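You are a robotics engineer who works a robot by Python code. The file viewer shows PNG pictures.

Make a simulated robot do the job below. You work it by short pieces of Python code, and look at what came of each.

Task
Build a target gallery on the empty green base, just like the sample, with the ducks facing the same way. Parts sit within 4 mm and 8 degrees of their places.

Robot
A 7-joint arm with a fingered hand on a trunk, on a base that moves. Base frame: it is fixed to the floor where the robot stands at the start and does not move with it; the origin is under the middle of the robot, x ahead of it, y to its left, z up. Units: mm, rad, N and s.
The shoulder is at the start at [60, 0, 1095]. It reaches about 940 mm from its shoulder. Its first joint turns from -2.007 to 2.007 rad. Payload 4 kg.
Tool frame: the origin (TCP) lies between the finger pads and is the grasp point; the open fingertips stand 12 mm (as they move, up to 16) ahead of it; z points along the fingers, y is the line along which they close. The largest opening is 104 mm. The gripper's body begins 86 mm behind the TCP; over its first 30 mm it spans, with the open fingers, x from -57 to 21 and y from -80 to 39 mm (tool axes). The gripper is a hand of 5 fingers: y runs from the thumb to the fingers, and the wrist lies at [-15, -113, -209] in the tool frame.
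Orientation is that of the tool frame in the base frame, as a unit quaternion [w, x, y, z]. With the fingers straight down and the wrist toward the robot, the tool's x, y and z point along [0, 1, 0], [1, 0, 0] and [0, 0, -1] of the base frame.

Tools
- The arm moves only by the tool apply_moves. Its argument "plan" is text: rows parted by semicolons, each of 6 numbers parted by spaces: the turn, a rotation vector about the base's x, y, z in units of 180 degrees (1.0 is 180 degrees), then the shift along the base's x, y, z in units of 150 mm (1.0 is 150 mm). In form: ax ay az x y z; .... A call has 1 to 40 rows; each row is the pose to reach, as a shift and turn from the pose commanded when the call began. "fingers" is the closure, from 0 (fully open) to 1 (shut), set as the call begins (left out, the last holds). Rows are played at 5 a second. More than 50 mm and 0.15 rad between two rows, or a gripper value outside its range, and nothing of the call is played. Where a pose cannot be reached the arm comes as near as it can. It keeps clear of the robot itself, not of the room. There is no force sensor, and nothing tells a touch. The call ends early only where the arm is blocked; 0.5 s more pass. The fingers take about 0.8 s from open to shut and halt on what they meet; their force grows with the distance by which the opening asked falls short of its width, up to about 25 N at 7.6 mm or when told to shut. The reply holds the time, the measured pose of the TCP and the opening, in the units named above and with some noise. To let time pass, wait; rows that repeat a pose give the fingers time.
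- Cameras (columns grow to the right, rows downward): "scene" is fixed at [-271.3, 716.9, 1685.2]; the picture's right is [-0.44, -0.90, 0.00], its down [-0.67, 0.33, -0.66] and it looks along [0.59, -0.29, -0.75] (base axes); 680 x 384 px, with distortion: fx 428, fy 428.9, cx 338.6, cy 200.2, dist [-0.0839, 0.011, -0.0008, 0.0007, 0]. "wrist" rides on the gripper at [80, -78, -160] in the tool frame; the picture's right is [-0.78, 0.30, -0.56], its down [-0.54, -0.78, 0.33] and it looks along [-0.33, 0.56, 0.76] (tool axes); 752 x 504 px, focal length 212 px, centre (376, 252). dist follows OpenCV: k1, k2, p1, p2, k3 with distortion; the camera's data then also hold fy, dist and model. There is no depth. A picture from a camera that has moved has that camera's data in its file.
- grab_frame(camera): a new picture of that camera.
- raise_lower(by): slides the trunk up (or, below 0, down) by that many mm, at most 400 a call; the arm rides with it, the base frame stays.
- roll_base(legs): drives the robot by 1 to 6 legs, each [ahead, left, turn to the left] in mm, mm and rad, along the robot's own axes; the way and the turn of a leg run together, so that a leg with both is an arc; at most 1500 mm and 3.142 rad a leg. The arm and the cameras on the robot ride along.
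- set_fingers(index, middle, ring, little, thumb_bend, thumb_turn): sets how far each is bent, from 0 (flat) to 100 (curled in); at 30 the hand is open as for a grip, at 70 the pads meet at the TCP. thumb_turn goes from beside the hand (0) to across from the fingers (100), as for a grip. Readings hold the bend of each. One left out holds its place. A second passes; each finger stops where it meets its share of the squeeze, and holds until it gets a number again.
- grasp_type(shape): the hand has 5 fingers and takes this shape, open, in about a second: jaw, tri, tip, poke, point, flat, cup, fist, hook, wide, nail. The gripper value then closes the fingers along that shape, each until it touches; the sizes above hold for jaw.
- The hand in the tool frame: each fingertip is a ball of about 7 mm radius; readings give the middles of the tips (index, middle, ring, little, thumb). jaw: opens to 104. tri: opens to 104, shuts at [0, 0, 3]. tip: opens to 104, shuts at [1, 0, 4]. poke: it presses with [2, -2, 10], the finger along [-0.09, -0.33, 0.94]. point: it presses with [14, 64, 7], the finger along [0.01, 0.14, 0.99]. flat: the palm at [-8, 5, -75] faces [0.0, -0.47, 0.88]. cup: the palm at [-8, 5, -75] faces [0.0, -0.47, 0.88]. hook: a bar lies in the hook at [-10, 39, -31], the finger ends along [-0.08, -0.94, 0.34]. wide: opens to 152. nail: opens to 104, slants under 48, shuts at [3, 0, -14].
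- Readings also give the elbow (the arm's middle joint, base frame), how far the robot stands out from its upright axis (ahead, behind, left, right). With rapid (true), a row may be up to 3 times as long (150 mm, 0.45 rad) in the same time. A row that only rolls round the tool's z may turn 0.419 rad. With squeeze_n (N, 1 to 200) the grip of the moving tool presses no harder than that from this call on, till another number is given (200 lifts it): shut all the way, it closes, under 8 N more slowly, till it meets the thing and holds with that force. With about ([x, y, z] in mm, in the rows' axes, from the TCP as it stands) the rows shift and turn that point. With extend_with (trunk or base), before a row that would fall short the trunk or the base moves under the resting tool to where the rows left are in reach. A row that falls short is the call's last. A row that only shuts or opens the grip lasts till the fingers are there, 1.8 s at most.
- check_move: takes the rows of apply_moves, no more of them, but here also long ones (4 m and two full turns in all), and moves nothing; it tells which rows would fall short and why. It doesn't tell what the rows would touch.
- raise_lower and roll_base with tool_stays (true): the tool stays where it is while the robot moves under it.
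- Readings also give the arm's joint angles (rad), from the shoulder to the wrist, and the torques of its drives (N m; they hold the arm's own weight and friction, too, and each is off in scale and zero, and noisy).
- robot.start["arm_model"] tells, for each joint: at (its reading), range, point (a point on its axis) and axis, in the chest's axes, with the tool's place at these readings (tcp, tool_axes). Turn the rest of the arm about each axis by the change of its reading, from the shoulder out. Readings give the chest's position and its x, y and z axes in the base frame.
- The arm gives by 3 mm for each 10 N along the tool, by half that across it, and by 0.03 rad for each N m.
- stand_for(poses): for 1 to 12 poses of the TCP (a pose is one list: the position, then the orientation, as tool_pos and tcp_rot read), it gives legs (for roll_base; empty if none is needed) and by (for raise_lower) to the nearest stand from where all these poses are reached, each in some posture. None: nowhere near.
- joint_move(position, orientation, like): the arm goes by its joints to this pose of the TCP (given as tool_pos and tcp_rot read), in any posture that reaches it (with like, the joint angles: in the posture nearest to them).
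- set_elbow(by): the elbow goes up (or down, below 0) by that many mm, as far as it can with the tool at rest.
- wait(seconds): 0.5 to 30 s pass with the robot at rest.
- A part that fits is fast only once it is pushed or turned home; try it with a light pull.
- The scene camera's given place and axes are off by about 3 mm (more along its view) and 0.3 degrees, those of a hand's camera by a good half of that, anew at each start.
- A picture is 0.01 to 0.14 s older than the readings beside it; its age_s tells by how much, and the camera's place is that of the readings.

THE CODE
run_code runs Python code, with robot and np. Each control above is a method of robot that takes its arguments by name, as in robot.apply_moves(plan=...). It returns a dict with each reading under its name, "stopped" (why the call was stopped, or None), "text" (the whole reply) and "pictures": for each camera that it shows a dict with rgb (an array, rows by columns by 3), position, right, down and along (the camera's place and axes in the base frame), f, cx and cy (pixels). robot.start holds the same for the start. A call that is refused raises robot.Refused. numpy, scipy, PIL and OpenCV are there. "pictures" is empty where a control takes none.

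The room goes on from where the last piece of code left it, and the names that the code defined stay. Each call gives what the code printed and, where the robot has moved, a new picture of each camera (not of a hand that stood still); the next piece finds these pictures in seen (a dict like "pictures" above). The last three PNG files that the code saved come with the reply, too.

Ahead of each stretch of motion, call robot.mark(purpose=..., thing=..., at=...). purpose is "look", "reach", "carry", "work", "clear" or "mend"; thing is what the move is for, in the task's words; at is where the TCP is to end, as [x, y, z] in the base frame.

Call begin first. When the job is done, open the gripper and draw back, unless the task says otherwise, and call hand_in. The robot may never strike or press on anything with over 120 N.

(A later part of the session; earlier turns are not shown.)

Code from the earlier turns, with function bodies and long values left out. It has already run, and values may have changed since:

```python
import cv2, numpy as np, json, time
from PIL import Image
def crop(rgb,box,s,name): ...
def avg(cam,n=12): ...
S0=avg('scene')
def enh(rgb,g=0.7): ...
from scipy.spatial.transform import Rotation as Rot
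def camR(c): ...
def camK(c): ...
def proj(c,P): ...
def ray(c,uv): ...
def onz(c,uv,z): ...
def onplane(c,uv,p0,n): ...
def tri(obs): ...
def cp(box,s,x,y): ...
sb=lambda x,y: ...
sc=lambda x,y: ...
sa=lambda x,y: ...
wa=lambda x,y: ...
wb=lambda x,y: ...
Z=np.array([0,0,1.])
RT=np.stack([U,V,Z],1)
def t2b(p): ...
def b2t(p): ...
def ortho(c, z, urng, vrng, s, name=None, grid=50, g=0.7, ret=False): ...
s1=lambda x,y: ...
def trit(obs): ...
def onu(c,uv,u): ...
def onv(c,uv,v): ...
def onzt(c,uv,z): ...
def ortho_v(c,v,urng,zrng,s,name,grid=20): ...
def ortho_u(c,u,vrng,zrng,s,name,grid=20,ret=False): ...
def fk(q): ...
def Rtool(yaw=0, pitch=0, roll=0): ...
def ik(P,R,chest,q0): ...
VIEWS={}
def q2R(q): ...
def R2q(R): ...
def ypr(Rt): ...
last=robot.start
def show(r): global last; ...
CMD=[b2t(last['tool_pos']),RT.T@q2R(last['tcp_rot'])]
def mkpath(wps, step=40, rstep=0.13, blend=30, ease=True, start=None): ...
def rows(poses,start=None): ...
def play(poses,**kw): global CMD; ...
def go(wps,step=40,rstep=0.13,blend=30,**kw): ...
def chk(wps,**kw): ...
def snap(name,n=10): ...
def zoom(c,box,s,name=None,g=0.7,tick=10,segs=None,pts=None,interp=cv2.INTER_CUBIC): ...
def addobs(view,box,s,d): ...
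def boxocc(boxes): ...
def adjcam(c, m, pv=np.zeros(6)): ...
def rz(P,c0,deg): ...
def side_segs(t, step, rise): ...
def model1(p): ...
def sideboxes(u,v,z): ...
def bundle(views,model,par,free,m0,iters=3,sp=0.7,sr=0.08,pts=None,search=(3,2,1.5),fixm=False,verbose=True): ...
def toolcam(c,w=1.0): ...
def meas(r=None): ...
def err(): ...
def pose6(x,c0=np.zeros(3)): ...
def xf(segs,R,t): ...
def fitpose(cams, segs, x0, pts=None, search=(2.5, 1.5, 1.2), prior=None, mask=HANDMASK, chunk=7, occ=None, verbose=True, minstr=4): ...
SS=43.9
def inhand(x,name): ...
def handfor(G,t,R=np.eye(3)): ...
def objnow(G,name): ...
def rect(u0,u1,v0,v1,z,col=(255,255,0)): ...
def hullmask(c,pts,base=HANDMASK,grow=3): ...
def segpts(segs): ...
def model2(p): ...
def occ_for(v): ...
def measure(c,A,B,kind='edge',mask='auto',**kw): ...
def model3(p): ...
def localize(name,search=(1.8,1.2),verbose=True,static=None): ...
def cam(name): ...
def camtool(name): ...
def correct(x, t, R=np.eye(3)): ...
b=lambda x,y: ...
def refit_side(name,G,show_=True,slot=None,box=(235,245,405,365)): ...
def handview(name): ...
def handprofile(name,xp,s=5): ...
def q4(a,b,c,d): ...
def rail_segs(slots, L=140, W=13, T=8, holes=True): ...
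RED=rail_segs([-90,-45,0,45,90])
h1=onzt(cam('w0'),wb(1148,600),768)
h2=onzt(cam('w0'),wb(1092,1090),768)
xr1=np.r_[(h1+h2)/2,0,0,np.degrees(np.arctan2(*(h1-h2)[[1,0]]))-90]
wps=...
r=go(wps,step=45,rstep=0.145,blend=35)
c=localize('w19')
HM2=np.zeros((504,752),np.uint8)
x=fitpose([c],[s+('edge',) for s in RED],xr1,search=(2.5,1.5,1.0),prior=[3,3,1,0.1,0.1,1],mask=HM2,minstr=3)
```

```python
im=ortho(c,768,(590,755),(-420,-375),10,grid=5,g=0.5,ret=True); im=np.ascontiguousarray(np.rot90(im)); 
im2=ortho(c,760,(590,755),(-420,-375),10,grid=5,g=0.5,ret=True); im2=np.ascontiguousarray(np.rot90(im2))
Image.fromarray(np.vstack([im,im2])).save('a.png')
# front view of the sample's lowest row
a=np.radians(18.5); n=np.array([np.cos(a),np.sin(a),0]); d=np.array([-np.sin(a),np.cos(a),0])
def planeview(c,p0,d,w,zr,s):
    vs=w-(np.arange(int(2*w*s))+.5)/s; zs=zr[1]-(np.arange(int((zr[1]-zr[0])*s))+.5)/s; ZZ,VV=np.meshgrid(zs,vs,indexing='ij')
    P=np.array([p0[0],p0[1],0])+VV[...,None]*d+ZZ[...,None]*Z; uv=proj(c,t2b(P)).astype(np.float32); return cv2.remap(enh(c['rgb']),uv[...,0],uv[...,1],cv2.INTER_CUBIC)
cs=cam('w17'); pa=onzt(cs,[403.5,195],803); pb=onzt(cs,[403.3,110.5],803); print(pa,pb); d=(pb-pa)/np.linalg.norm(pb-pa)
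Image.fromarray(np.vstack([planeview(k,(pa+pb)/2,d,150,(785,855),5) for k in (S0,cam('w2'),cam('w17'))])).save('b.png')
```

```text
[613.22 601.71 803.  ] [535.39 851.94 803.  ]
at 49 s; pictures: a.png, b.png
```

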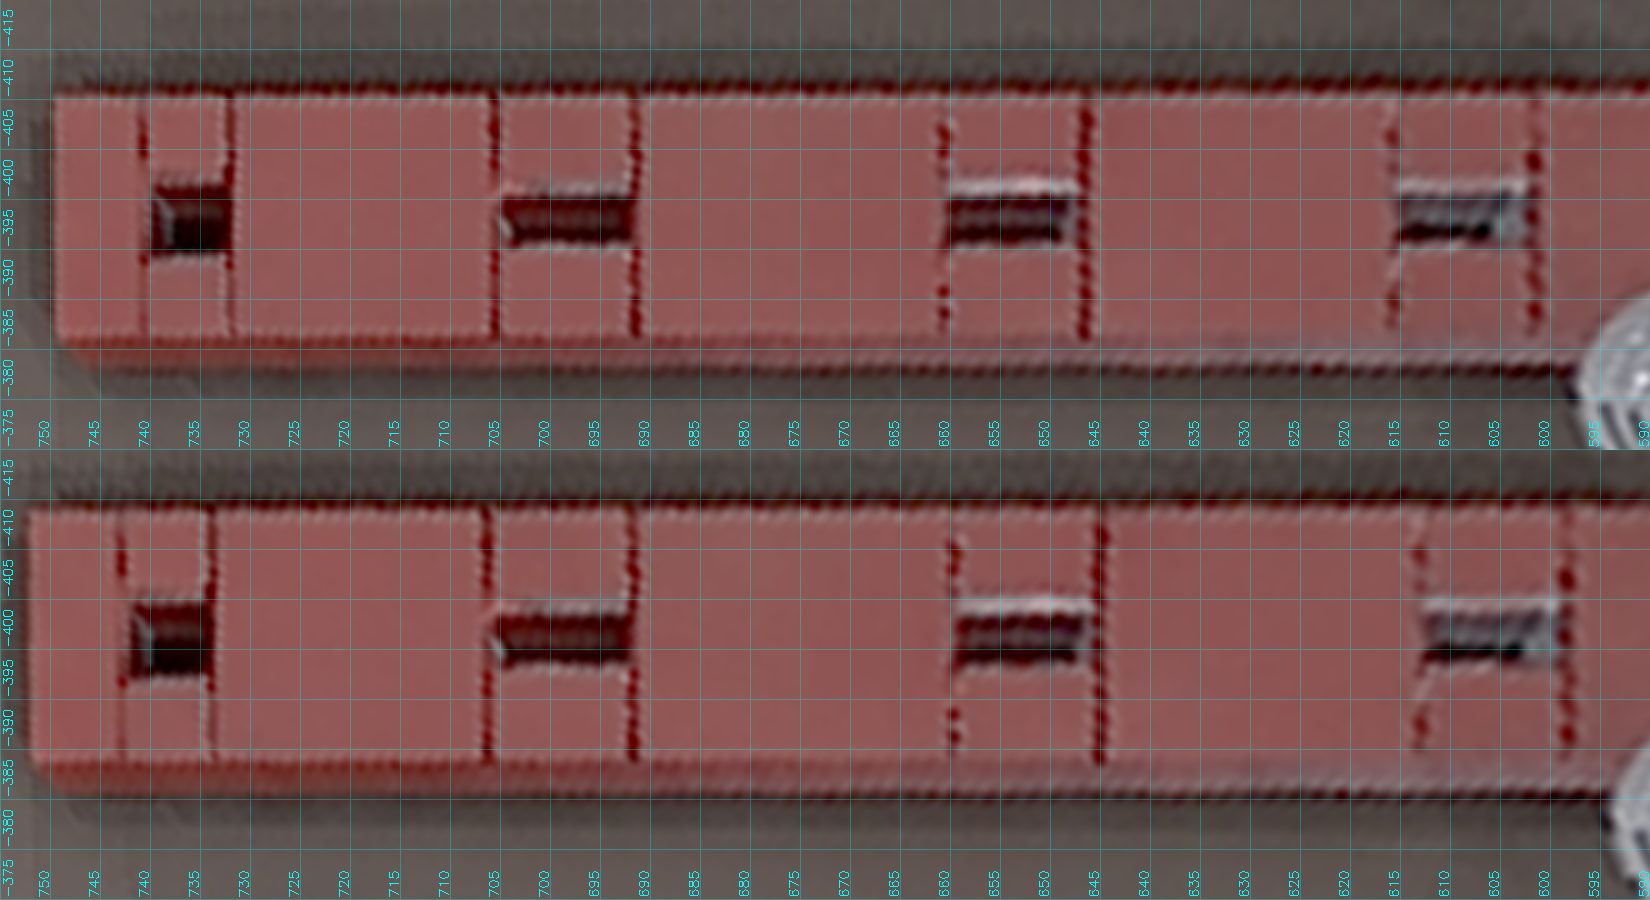

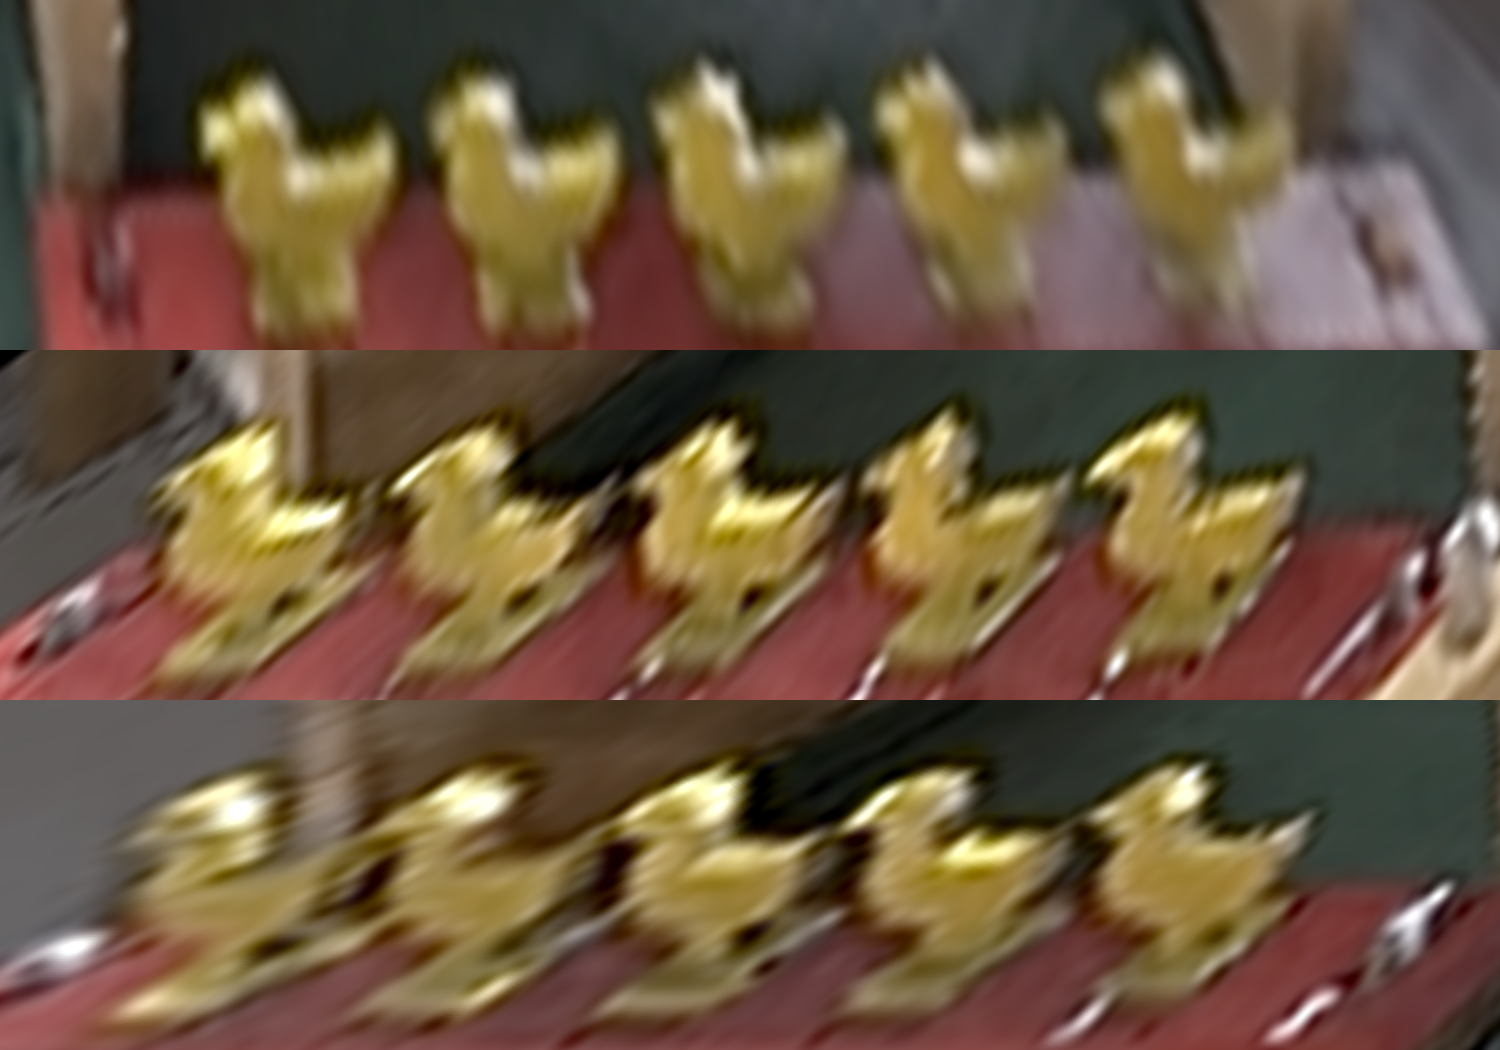

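```python
def rail_segs(slots,L=141,W=12,T=8):
    S=[([-W,-L,0],[-W,L,0],'edge'),([W,-L,0],[W,L,0],'edge'),([-W,L,0],[W,L,0],'edge'),([-W,-L,0],[W,-L,0],'edge'),([-W,-L,-T],[-W,L,-T],'edge')]
    for s,h,w in [(s,7.1,2.3) for s in slots]+[(-128,4.4,3.5),(128,4.4,3.5)]:
        S+=[([-w,s-h+1,0],[-w,s+h-1,0],'edge'),([w,s-h+1,0],[w,s+h-1,0],'edge')]
        for e in (-h,h): S+=[([w+1,s+e,0],[W,s+e,0],'ridge'),([-W,s+e,0],[-w-1,s+e,0],'ridge')]
    return S
RED=rail_segs([-90,-45,0,45,90]); BLUE=rail_segs([-75,-25,25,75])
def nk(segs): return [s[:2] for s in segs]
x=fitpose([c],RED,[608.5,-398.2,768,0,0,-90],search=(1.2,1.0),prior=[3,3,1,0.1,0.1,1],mask=HM2,minstr=2.5)
e=err(); print(e)
r=go([([x[0]-e[0]-0.5,x[1]-0.8-e[1],778],Rtool(x[5]),16),([x[0]-e[0]-0.5,x[1]-0.8-e[1],768.3],None,5)],blend=2); print(r['fingertips'])
r=play([(CMD[0],CMD[1])],fingers=1.0,squeeze_n=10); print(r['fingertips'],r['bend'])
snap('w20'); c=localize('w20'); x=fitpose([c],RED,x,search=(2,1.2,1.0),prior=[3,3,1,0.5,0.5,2],mask=HM2,minstr=2.5); G=inhand(x,'w20')
zoom(c,(170,170,470,370),5,'a.png',segs=nk(xf(RED,*pose6(x))),g=0.5);
```

```text
fit [ 608.45 -398.41  768.15    0.01    0.01  -89.88] sd [0.08 0.11 0.21 0.09 0.09 0.05] n [107] rms 0.72
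[-3.32  0.39  0.3 ]
t 50.0 stop None | tcp(t) [ 610.21 -398.69  772.3 ] ypr [-89.55   0.02  -0.11] w 38.4 | q [0.536, 1.358, -0.483, 0.881, -0.122, 0.559, 1.11] elbow [ 423.  -42. 1170.]
   err [-1.06  0.91  4.  ] [-0.02 -0.11  0.33] rows 6 torq [-0.47, -22.32, -2.93, -5.02, -0.2, -0.44, 0.01]
[[9.6, 26.0, 4.0], [-9.1, 26.0, 4.1], [-25.8, -6.6, -55.9], [-36.1, -9.3, -61.1], [0.5, -27.5, 2.4]]
t 50.8 stop None | tcp(t) [ 610.99 -401.64  772.3 ] ypr [-89.67   0.28  -0.31] w 18.1 | q [0.536, 1.358, -0.485, 0.88, -0.122, 0.555, 1.112] elbow [ 423.  -42. 1170.]
   err [-0.28 -2.04  4.  ] [-0.28 -0.31  0.22] rows 1 torq [-1.02, -20.74, -2.11, -3.29, -0.03, 0.18, -0.07]
[[9.0, 17.7, 5.5], [-9.2, 17.0, 5.3], [-25.8, -6.6, -55.9], [-36.1, -9.3, -61.1], [0.1, -20.2, 3.1]] [61.0, 62.0, 95.0, 96.0, 61.0, 100.0]
loc w20 [ 0.32  0.07 -0.08] [ 0.   -0.   -0.02] 23
fit [ 608.33 -399.78  767.46    0.51   -0.03  -89.91] sd [0.09 0.19 0.45 0.33 0.31 0.11] n [112] rms 0.94
at 51 s; pictures: scene, wrist, a.png
```

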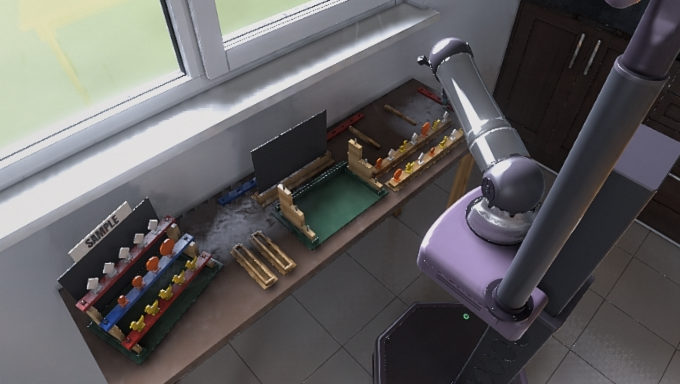

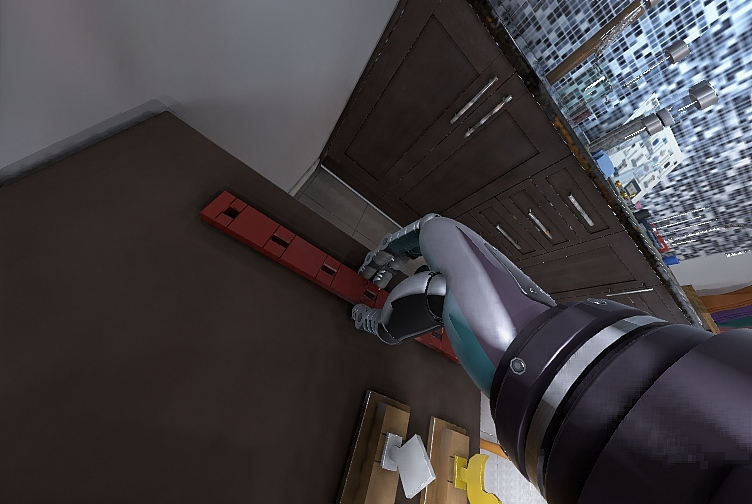

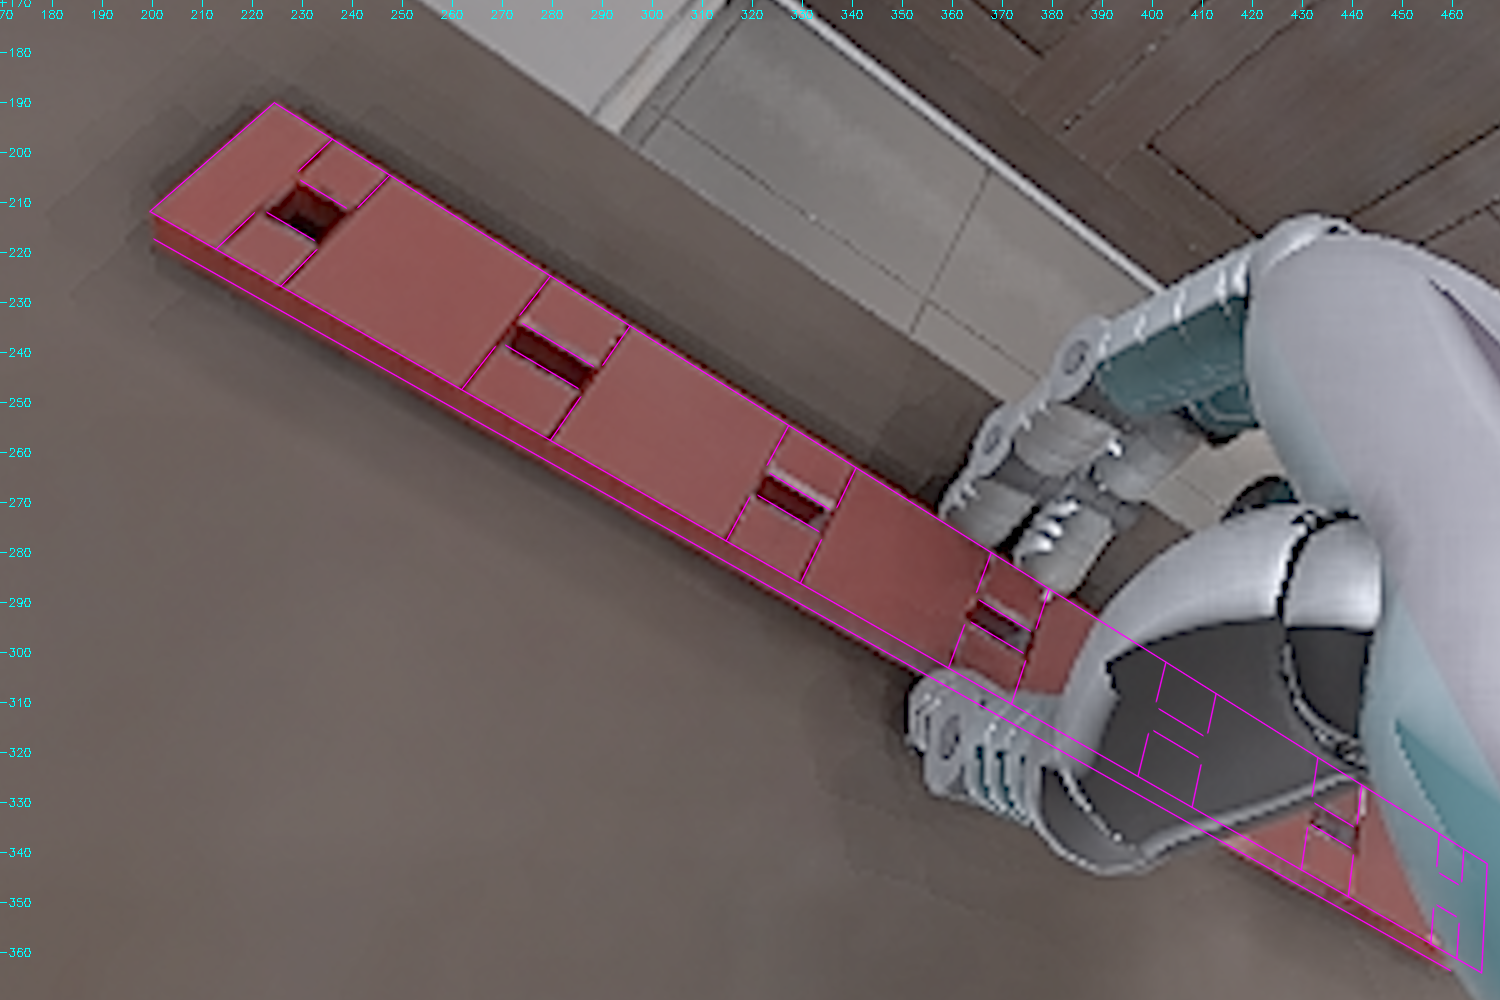

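```python
HM3=np.zeros((504,752),np.uint8)
cv2.fillPoly(HM3,[np.array([(752,315),(660,312),(600,292),(555,295),(500,240),(445,208),(415,210),(372,228),(355,262),(355,271),(388,287),(380,305),(349,301),(347,330),(385,348),(405,346),(443,323),(458,359),(490,410),(500,460),(540,504),(752,504)],np.int32)],1)
def coarse(c,segs,x,piv,bounds,mask,cap=20,spacing=3,seed=1):
    from scipy.optimize import differential_evolution
    img=cv2.GaussianBlur(c['f32'],(0,0),0.8); gx=cv2.Sobel(img,cv2.CV_32F,1,0)/8; gy=cv2.Sobel(img,cv2.CV_32F,0,1)/8
    segs=[s for s in segs if len(s)<3 or s[2]!='ridge']
    A=np.array([s[0] for s in segs],float);B=np.array([s[1] for s in segs],float); n=np.maximum((np.linalg.norm(B-A,axis=1)/spacing).astype(int),2)
    P=np.concatenate([A[i]+np.linspace(.1,.9,n[i])[:,None]*(B[i]-A[i]) for i in range(len(A))]); D=np.concatenate([np.tile((B[i]-A[i])/np.linalg.norm(B[i]-A[i]),(n[i],1)) for i in range(len(A))])
    R0,t0=pose6(x)
    def mk(d):
        Dd=Rot.from_rotvec(np.radians(d[:3])).as_matrix(); return Dd@R0, piv+Dd@(t0-piv)+d[3:]
    def score(d):
        R,t=mk(d); uv=proj(c,t2b(P@R.T+t)); e=proj(c,t2b((P+D)@R.T+t))-uv; e/=np.linalg.norm(e,axis=1)[:,None]
        xi=np.clip(np.round(uv[:,0]).astype(int),0,751); yi=np.clip(np.round(uv[:,1]).astype(int),0,503)
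        g=np.linalg.norm(-gx[yi,xi]*e[:,1:2]+gy[yi,xi]*e[:,0:1],axis=1)*(1-(mask[yi,xi] if mask is not None else 0)); return -np.minimum(g,cap).mean()
    s=differential_evolution(score,[(-b,b) for b in bounds],seed=seed,maxiter=100,popsize=22,tol=1e-4,polish=False,x0=np.zeros(6))
    R,t=mk(s.x); return np.r_[t,np.degrees(Rot.from_matrix(R).as_rotvec())]
def refit_rail(name,G,segs,extra=None,bounds=(6,6,6,2,2,3),box=(170,160,480,390),mask=None,docoarse=True):
    mask=HM3 if mask is None else mask
    x=objnow(G,name); VIEWS[name]['mask']=hullmask(cam(name),segpts(xf(segs,*pose6(x))),grow=8); c=localize(name); x0=objnow(G,name)
    x=coarse(c,segs,x0,camtool(name)[0]-[0,0,4],bounds,mask,cap=12) if docoarse else x0
    x=fitpose([c],segs,x,search=(1.3,1.0),prior=[3,3,1.5,3,3,3],mask=mask,minstr=2.5); R,t=pose6(x); g=inhand(x,name)
    print('change in hand',np.degrees(Rot.from_matrix(R@pose6(x0)[0].T).as_rotvec()),x[:3]-x0[:3],'holes (top)',R@[0,128,0]+t,R@[0,-128,0]+t,'cross tilt',np.degrees(np.arcsin(R[2,0])).round(1))
    print('tips on rail',[(g[0].T@(np.array(p)-g[1])).round(1).tolist() for p in np.array(last['fingertips'])[[0,1,4]]])
    zoom(c,box,5,'a.png',segs=nk(xf(segs,R,t))+(extra or []),g=0.5)
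    return x,g
robot.mark(purpose='carry',thing='red rail onto the pegs of the lowest step',at=t2b([502,226,807]).tolist())
r=play([(CMD[0]+[0,0,d],CMD[1]) for d in (2,3.5,5,8,14,22,30)]); print(r['fingertips'],r['bend'])
snap('w21'); x,G=refit_rail('w21',G,RED)
```

```text
t 52.7 stop None | tcp(t) [ 609.36 -399.79  800.7 ] ypr [-89.66  -0.1   -0.13] w 16.7 | q [0.545, 1.29, -0.456, 0.916, -0.155, 0.581, 1.096] elbow [ 419.  -41. 1193.]
   err [-1.91 -0.19  2.4 ] [ 0.1  -0.13  0.22] rows 7 torq [0.53, -26.77, -3.85, -6.22, -0.49, -0.44, -0.03]
[[10.3, 15.2, 5.2], [-8.0, 15.1, 4.9], [-24.2, -5.1, -65.5], [-36.5, -5.7, -70.1], [0.0, -19.0, 2.9]] [63.0, 64.0, 100.0, 100.0, 62.0, 100.0]
loc w21 [ 0.05 -0.16 -0.02] [-0.    0.03 -0.01] 29
fit [ 606.33 -397.5   795.89    2.48    0.76  -87.92] sd [0.09 0.12 0.26 0.44 0.39 0.09] n [114] rms 0.91
change in hand [ 1.4  -0.98  1.96] [0.06 0.82 0.32] holes (top) [ 734.23 -392.93  798.42] [ 478.44 -402.06  793.36] cross tilt -2.1
tips on rail [[18.3, 12.9, -0.2], [17.7, -5.3, 0.4], [-16.2, 3.7, 1.1]]
at 53 s; pictures: scene, wrist, a.png
```

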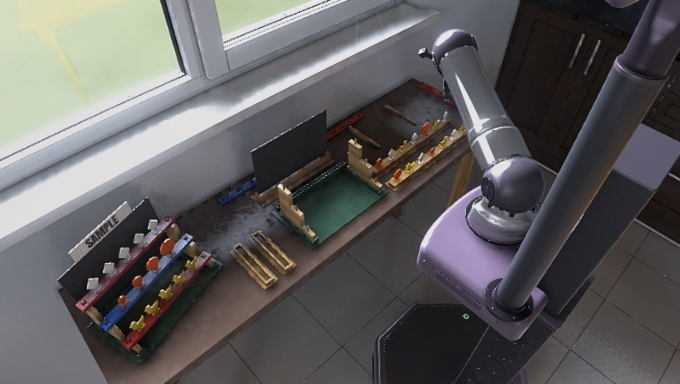

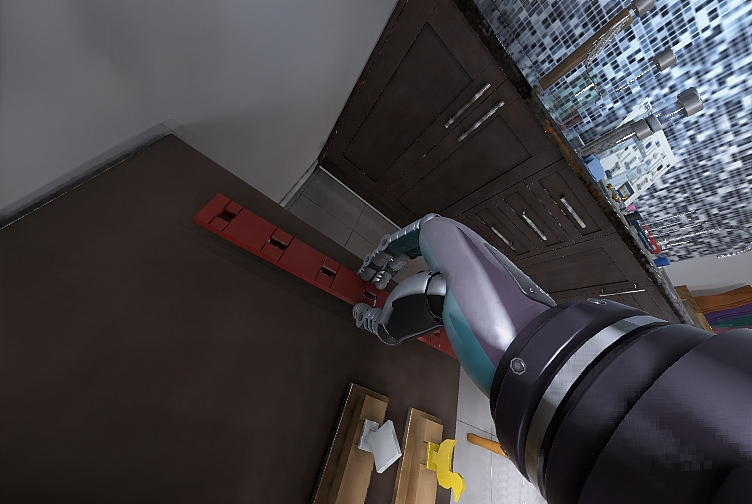

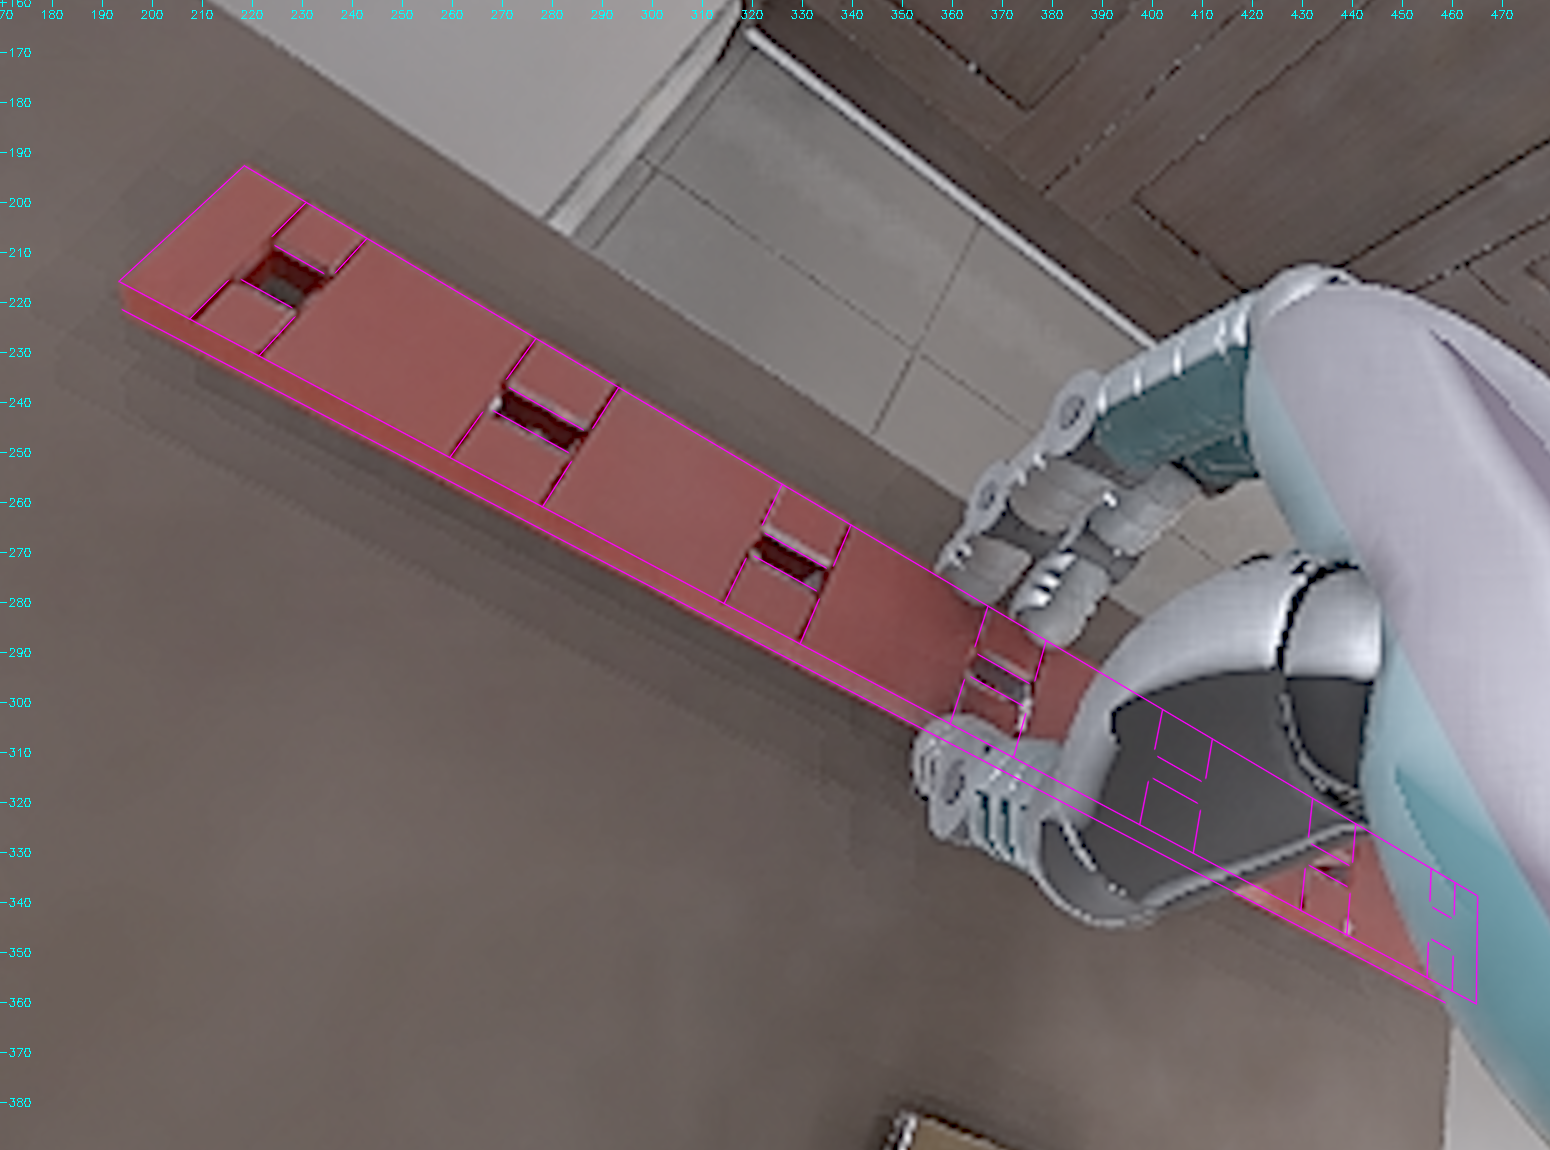

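```python
print(trit([(cam('w3'),cp((160,250),8,1445,366)),(cam('w2'),cp((185,135),8,822,79))]),trit([(cam('w3'),cp((160,250),8,1220,875)),(cam('w2'),cp((185,135),8,911,340)),(cam('w4'),cp((150,200),5,1122,815))]))
def chk(wps,**kw):
    ps=mkpath(wps,**kw); ps=ps[:40] if len(ps)<=40 else ps[::int(np.ceil(len(ps)/39))]+[ps[-1]]
    t=robot.check_move(plan=rows(ps))['text']; ok=t.startswith('every row'); 
    if not ok: print(t)
    return ok
def pegsegs(k):
    u=590.2-43.9*k; z=884.5-45.1*k; S=[]
    for v,du in ((98,0.4),(354,-0.4)):
        S+=[([u+du,v,z],[u+du,v,z+14],(0,255,0))]+rect(u+du-3,u+du+3,v-3,v+3,z+11,(0,255,0))
    return S
RB=Rot.from_euler('z',0.18,degrees=True).as_matrix()
Rm=Rot.from_euler('z',-60,degrees=True).as_matrix()
wps=[(CMD[0]+[0,0,70],None,25),handfor(G,[490,-50,885],RB),handfor(G,[495,205,880],RB),handfor(G,[503.5,226,850],RB)+(25,),handfor(G,[503.5,226,826],RB)+(14,)]
if chk(wps,step=36,rstep=0.12):
    r=go(wps,step=36,rstep=0.12); print(r['fingertips'],r['bend'])
    snap('w22'); x,G=refit_rail('w22',G,RED,extra=pegsegs(2))
```

```text
(array([578.63, 515.65, 896.88]), [0.6, 0.42]) (array([577.81, 453.87, 898.63]), [0.44, 0.17, 0.77])
t 59.3 stop None | tcp(t) [503.68 230.35 832.3 ] ypr [-1.26  1.93  0.84] w 17.0 | q [-0.361, 0.616, -0.03, 2.335, 0.483, -0.501, -0.136] elbow [ 319.  205. 1382.]
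   err [-2.47  1.15  1.65] [0.14 0.05 0.28] rows 27 torq [0.9, -14.77, -0.68, -1.96, -0.19, -1.19, 0.05]
[[10.3, 15.2, 5.2], [-8.0, 15.1, 4.9], [-25.1, -4.2, -66.6], [-37.1, -6.4, -70.3], [1.1, -18.9, 3.3]] [63.0, 64.0, 100.0, 100.0, 61.0, 100.0]
loc w22 [-0.5  -0.15 -0.69] [ 0.04  0.01 -0.06] 90
fit [499.63 227.72 829.39  -0.9    2.34  -1.72] sd [0.14 0.11 0.3  0.19 0.48 0.09] n [106] rms 0.84
change in hand [-1.1   2.3  -2.12] [-1.02  0.82  2.57] holes (top) [503.44 355.65 827.3 ] [495.82  99.8  831.48] cross tilt -2.3
tips on rail [[19.0, 12.9, -1.8], [19.0, -5.4, -1.5], [-15.1, 3.4, -2.4]]
at 59 s; pictures: scene, wrist, a.png
```

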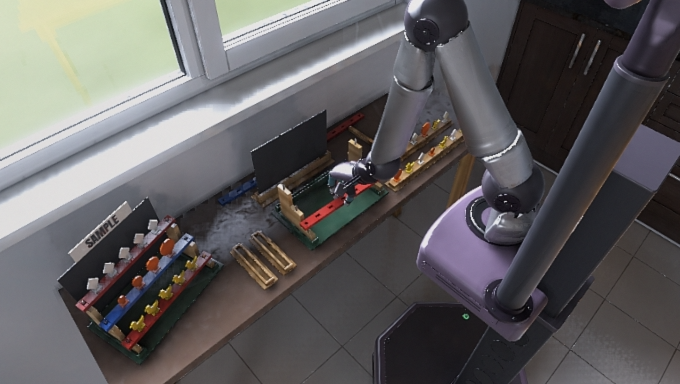

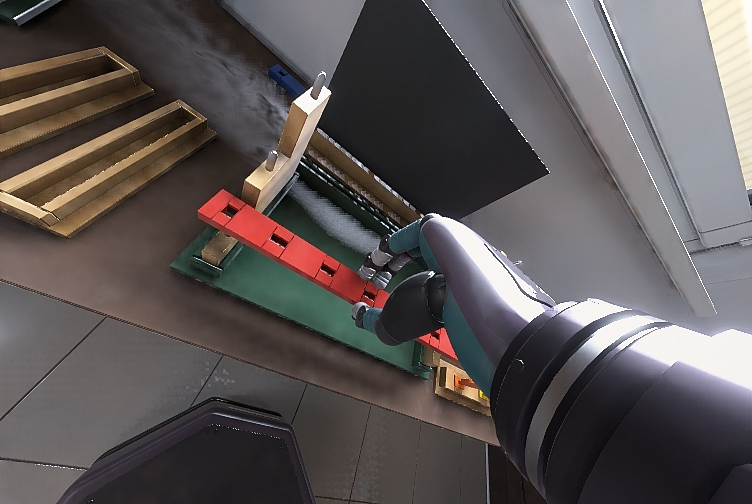

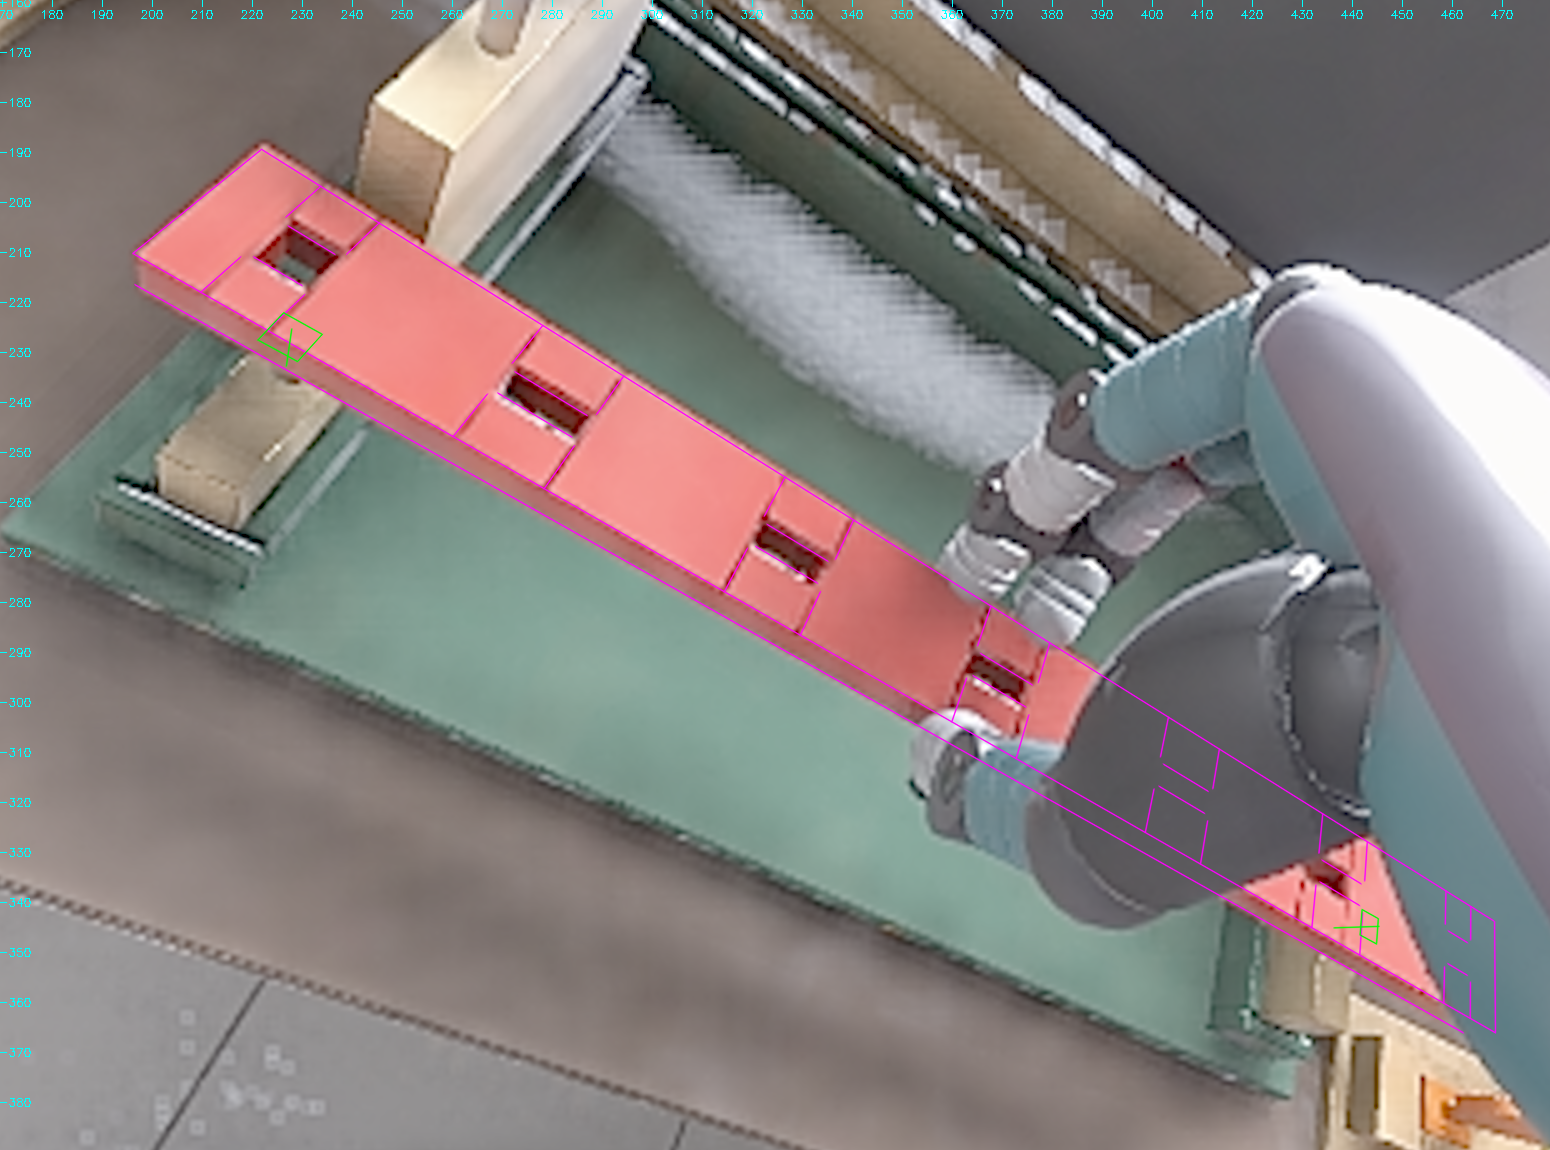

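```python
def coarse(c,segs,x,piv,bounds,mask,cap=20,spacing=3,seed=1):
    from scipy.optimize import differential_evolution
    img=cv2.GaussianBlur(c['f32'],(0,0),0.8); gx=cv2.Sobel(img,cv2.CV_32F,1,0)/8; gy=cv2.Sobel(img,cv2.CV_32F,0,1)/8
    l=img.mean(2); hxx=cv2.Sobel(l,cv2.CV_32F,2,0)/4; hyy=cv2.Sobel(l,cv2.CV_32F,0,2)/4; hxy=cv2.Sobel(l,cv2.CV_32F,1,1)/4
    F=np.dstack([gx,gy,hxx,hyy,hxy]).astype(np.float32)
    if mask is not None: F=F*(1-mask)[...,None]
    A=np.array([s[0] for s in segs],float);B=np.array([s[1] for s in segs],float); rid=np.array([len(s)>2 and s[2]=='ridge' for s in segs])
    n=np.maximum((np.linalg.norm(B-A,axis=1)/np.where(rid,spacing/3,spacing)).astype(int),2)
    P=np.concatenate([A[i]+np.linspace(.1,.9,n[i])[:,None]*(B[i]-A[i]) for i in range(len(A))]); D=np.concatenate([np.tile((B[i]-A[i])/np.linalg.norm(B[i]-A[i]),(n[i],1)) for i in range(len(A))]); RD=np.repeat(rid,n)
    R0,t0=pose6(x); Rc=camR(c)@RT; pc=b2t(c['position']); f=c['f']; cc=np.array([c['cx'],c['cy']])
    def pj(X): q=(X-pc)@Rc.T; return q[:,:2]/q[:,2:]*f+cc
    def mk(d):
        Dd=Rot.from_rotvec(np.radians(d[:3])).as_matrix(); return Dd@R0, piv+Dd@(t0-piv)+d[3:]
    def score(d):
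        R,t=mk(d); uv=pj(P@R.T+t); e=pj((P+D)@R.T+t)-uv; e/=np.linalg.norm(e,axis=1)[:,None]
        u=np.clip(uv[:,0],0,750.9);v=np.clip(uv[:,1],0,502.9); i=u.astype(int);j=v.astype(int); a=(u-i)[:,None];b=(v-j)[:,None]
        Fv=F[j,i]*(1-a)*(1-b)+F[j,i+1]*a*(1-b)+F[j+1,i]*(1-a)*b+F[j+1,i+1]*a*b
        g=np.linalg.norm(-Fv[:,0:3]*e[:,1:2]+Fv[:,3:6]*e[:,0:1],axis=1)
        h=Fv[:,6]*e[:,1]**2+Fv[:,7]*e[:,0]**2-2*Fv[:,8]*e[:,0]*e[:,1]
        s=np.where(RD,np.maximum(h,0)*2.5,g); return -(cap*np.tanh(s/cap)).mean()
    s=differential_evolution(score,[(-b,b) for b in bounds],seed=seed,maxiter=150,popsize=25,tol=1e-4,polish=False,x0=np.zeros(6))
    R,t=mk(s.x); return np.r_[t,np.degrees(Rot.from_matrix(R).as_rotvec())]
x,G=refit_rail('w22',G,RED,extra=pegsegs(2),bounds=(4,4,4,3,3,4))
xl=fitpose([cam('w22')],side_segs(12.1,SS,45.1),[611.8,354,884.5,0,0,0.2],search=(1.5,1),prior=[2,2,1,1,0.5,0.5],mask=VIEWS['w22']['mask'],occ=boxocc(sideboxes(611.8,354,884.5)))
zoom(cam('w22'),(180,60,350,280),5,'b.png',segs=xf(side_segs(12.1,SS,45.1),*pose6(xl))+pegsegs(0)+pegsegs(1));
```

```text
loc w22 [-0.5  -0.15 -0.69] [ 0.04  0.01 -0.06] 90
fit [500.68 227.47 827.15   0.33   0.02  -1.24] sd [0.1  0.09 0.18 0.13 0.44 0.07] n [118] rms 0.86
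change in hand [ 1.21 -2.34  0.48] [ 1.06 -0.25 -2.24] holes (top) [503.45 355.44 827.9 ] [497.92  99.5  826.41] cross tilt -0.0
tips on rail [[17.9, 12.9, -0.6], [17.8, -5.4, 0.1], [-16.2, 3.8, 0.3]]
fit [612.03 353.17 885.36   0.04   0.42   0.26] sd [0.27 0.1  0.3  0.12 0.21 0.08] n [57] rms 0.6
at 59 s; pictures: a.png, b.png
```

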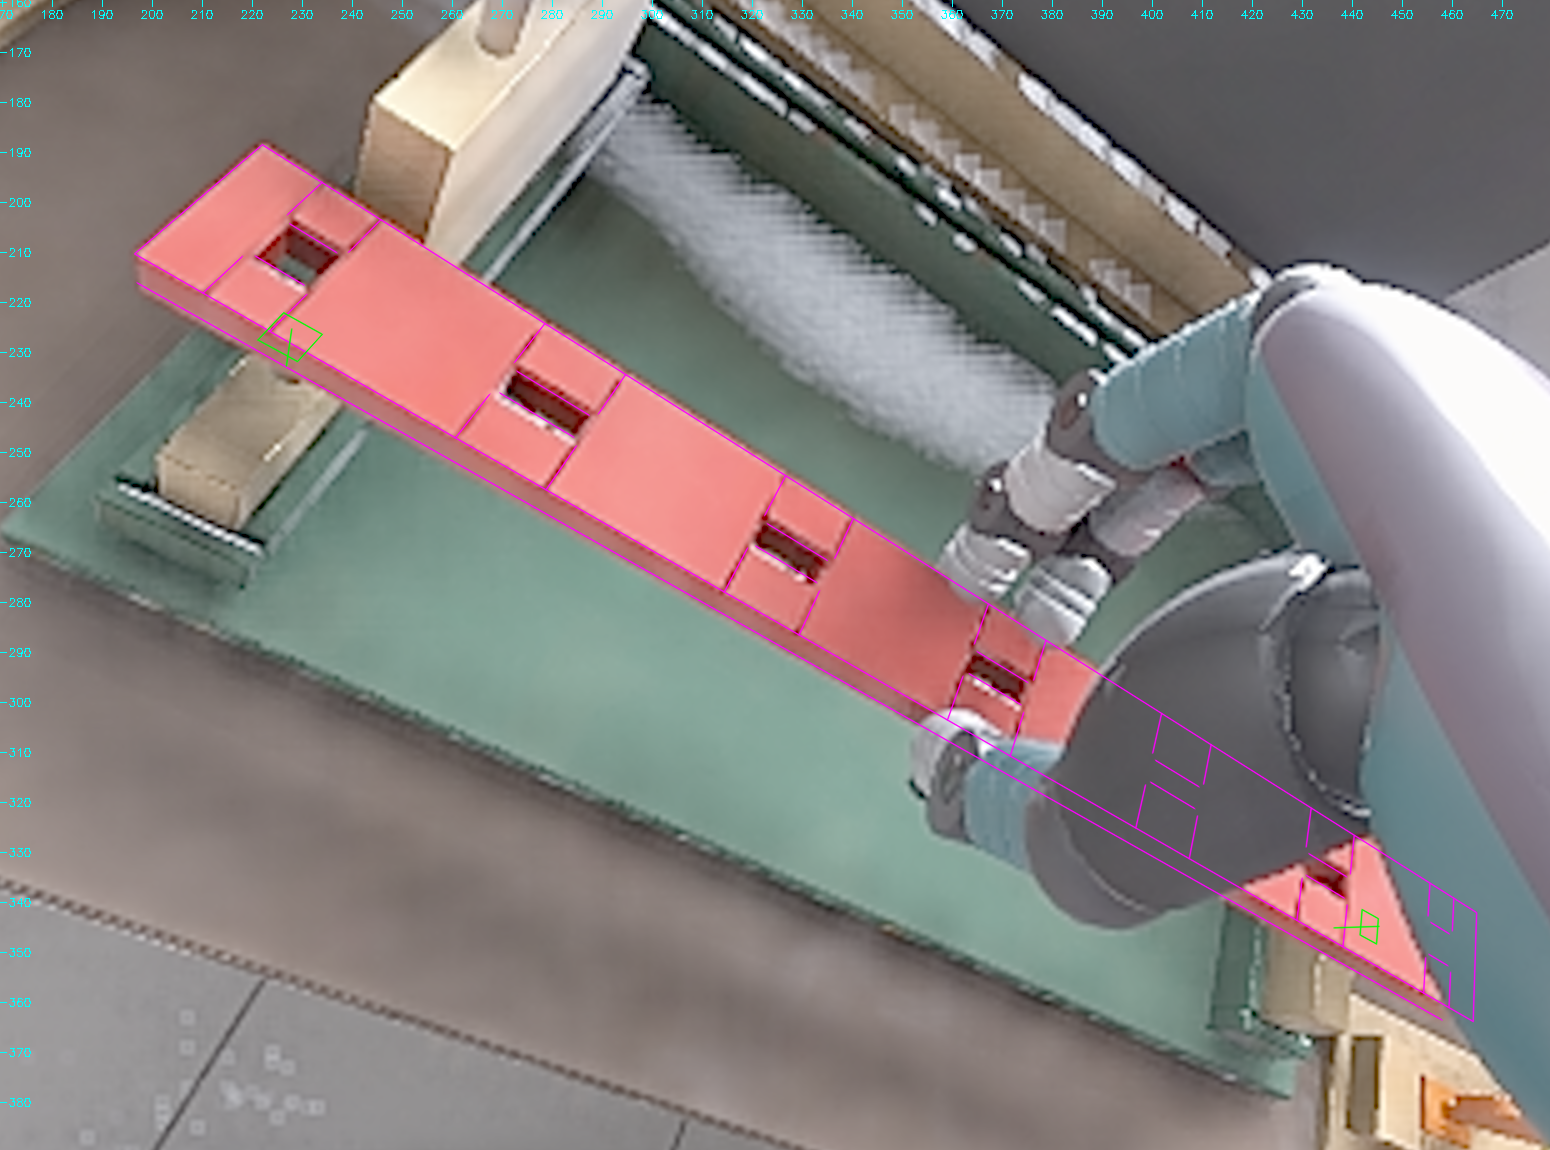

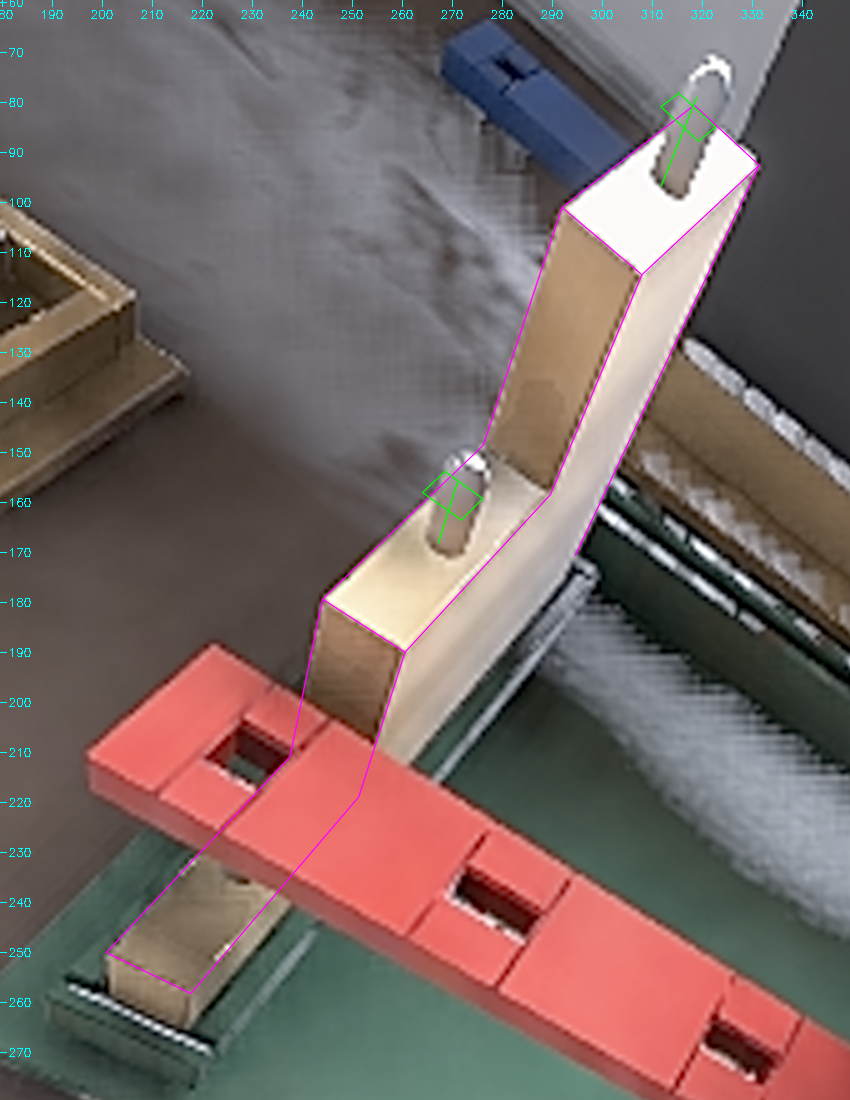

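```python
def pegsegs(k):
    u=590.2-43.9*k; z=885-45.1*k; S=[]
    for v,du in ((97.7,0.3),(353.1,-0.3)):
        S+=[([u+du,v,z],[u+du,v,z+18.5],(0,255,0))]+rect(u+du-2.5,u+du+2.5,v-2.5,v+2.5,z+16,(0,255,0))
    return S
r=go([correct(x,[502.3,225.4,823.5],RB)],step=2.5,rstep=0.012); print(r['fingertips'],r['bend'])
snap('w23'); x,G=refit_rail('w23',G,RED,extra=pegsegs(2),bounds=(2,2,2,1.5,1.5,2))
```

```text
t 60.4 stop None | tcp(t) [506.24 228.12 827.9 ] ypr [-0.11  1.85  1.34] w 17.0 | q [-0.346, 0.632, -0.026, 2.33, 0.452, -0.51, -0.138] elbow [ 321.  201. 1378.]
   err [-1.48  0.83  0.91] [-0.02  0.15 -0.  ] rows 3 torq [0.34, -14.91, -1.1, -2.56, -0.04, -1.07, -0.01]
[[10.3, 15.2, 5.2], [-8.0, 15.1, 4.9], [-25.1, -4.2, -66.6], [-37.1, -6.4, -70.3], [1.1, -18.9, 3.3]] [63.0, 64.0, 100.0, 100.0, 61.0, 100.0]
loc w23 [-0.8  -0.08 -0.68] [-0.01  0.05 -0.02] 89
fit [502.59 225.24 822.88   0.18   0.33   0.21] sd [0.1  0.09 0.17 0.12 0.44 0.07] n [117] rms 0.85
change in hand [0.39 0.18 0.25] [-0.08 -0.08  0.14] holes (top) [502.12 353.24 823.28] [503.05  97.24 822.48] cross tilt -0.3
tips on rail [[18.1, 12.9, -0.7], [17.8, -5.4, 0.0], [-16.1, 3.9, 0.1]]
at 60 s; pictures: scene, wrist, a.png
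```

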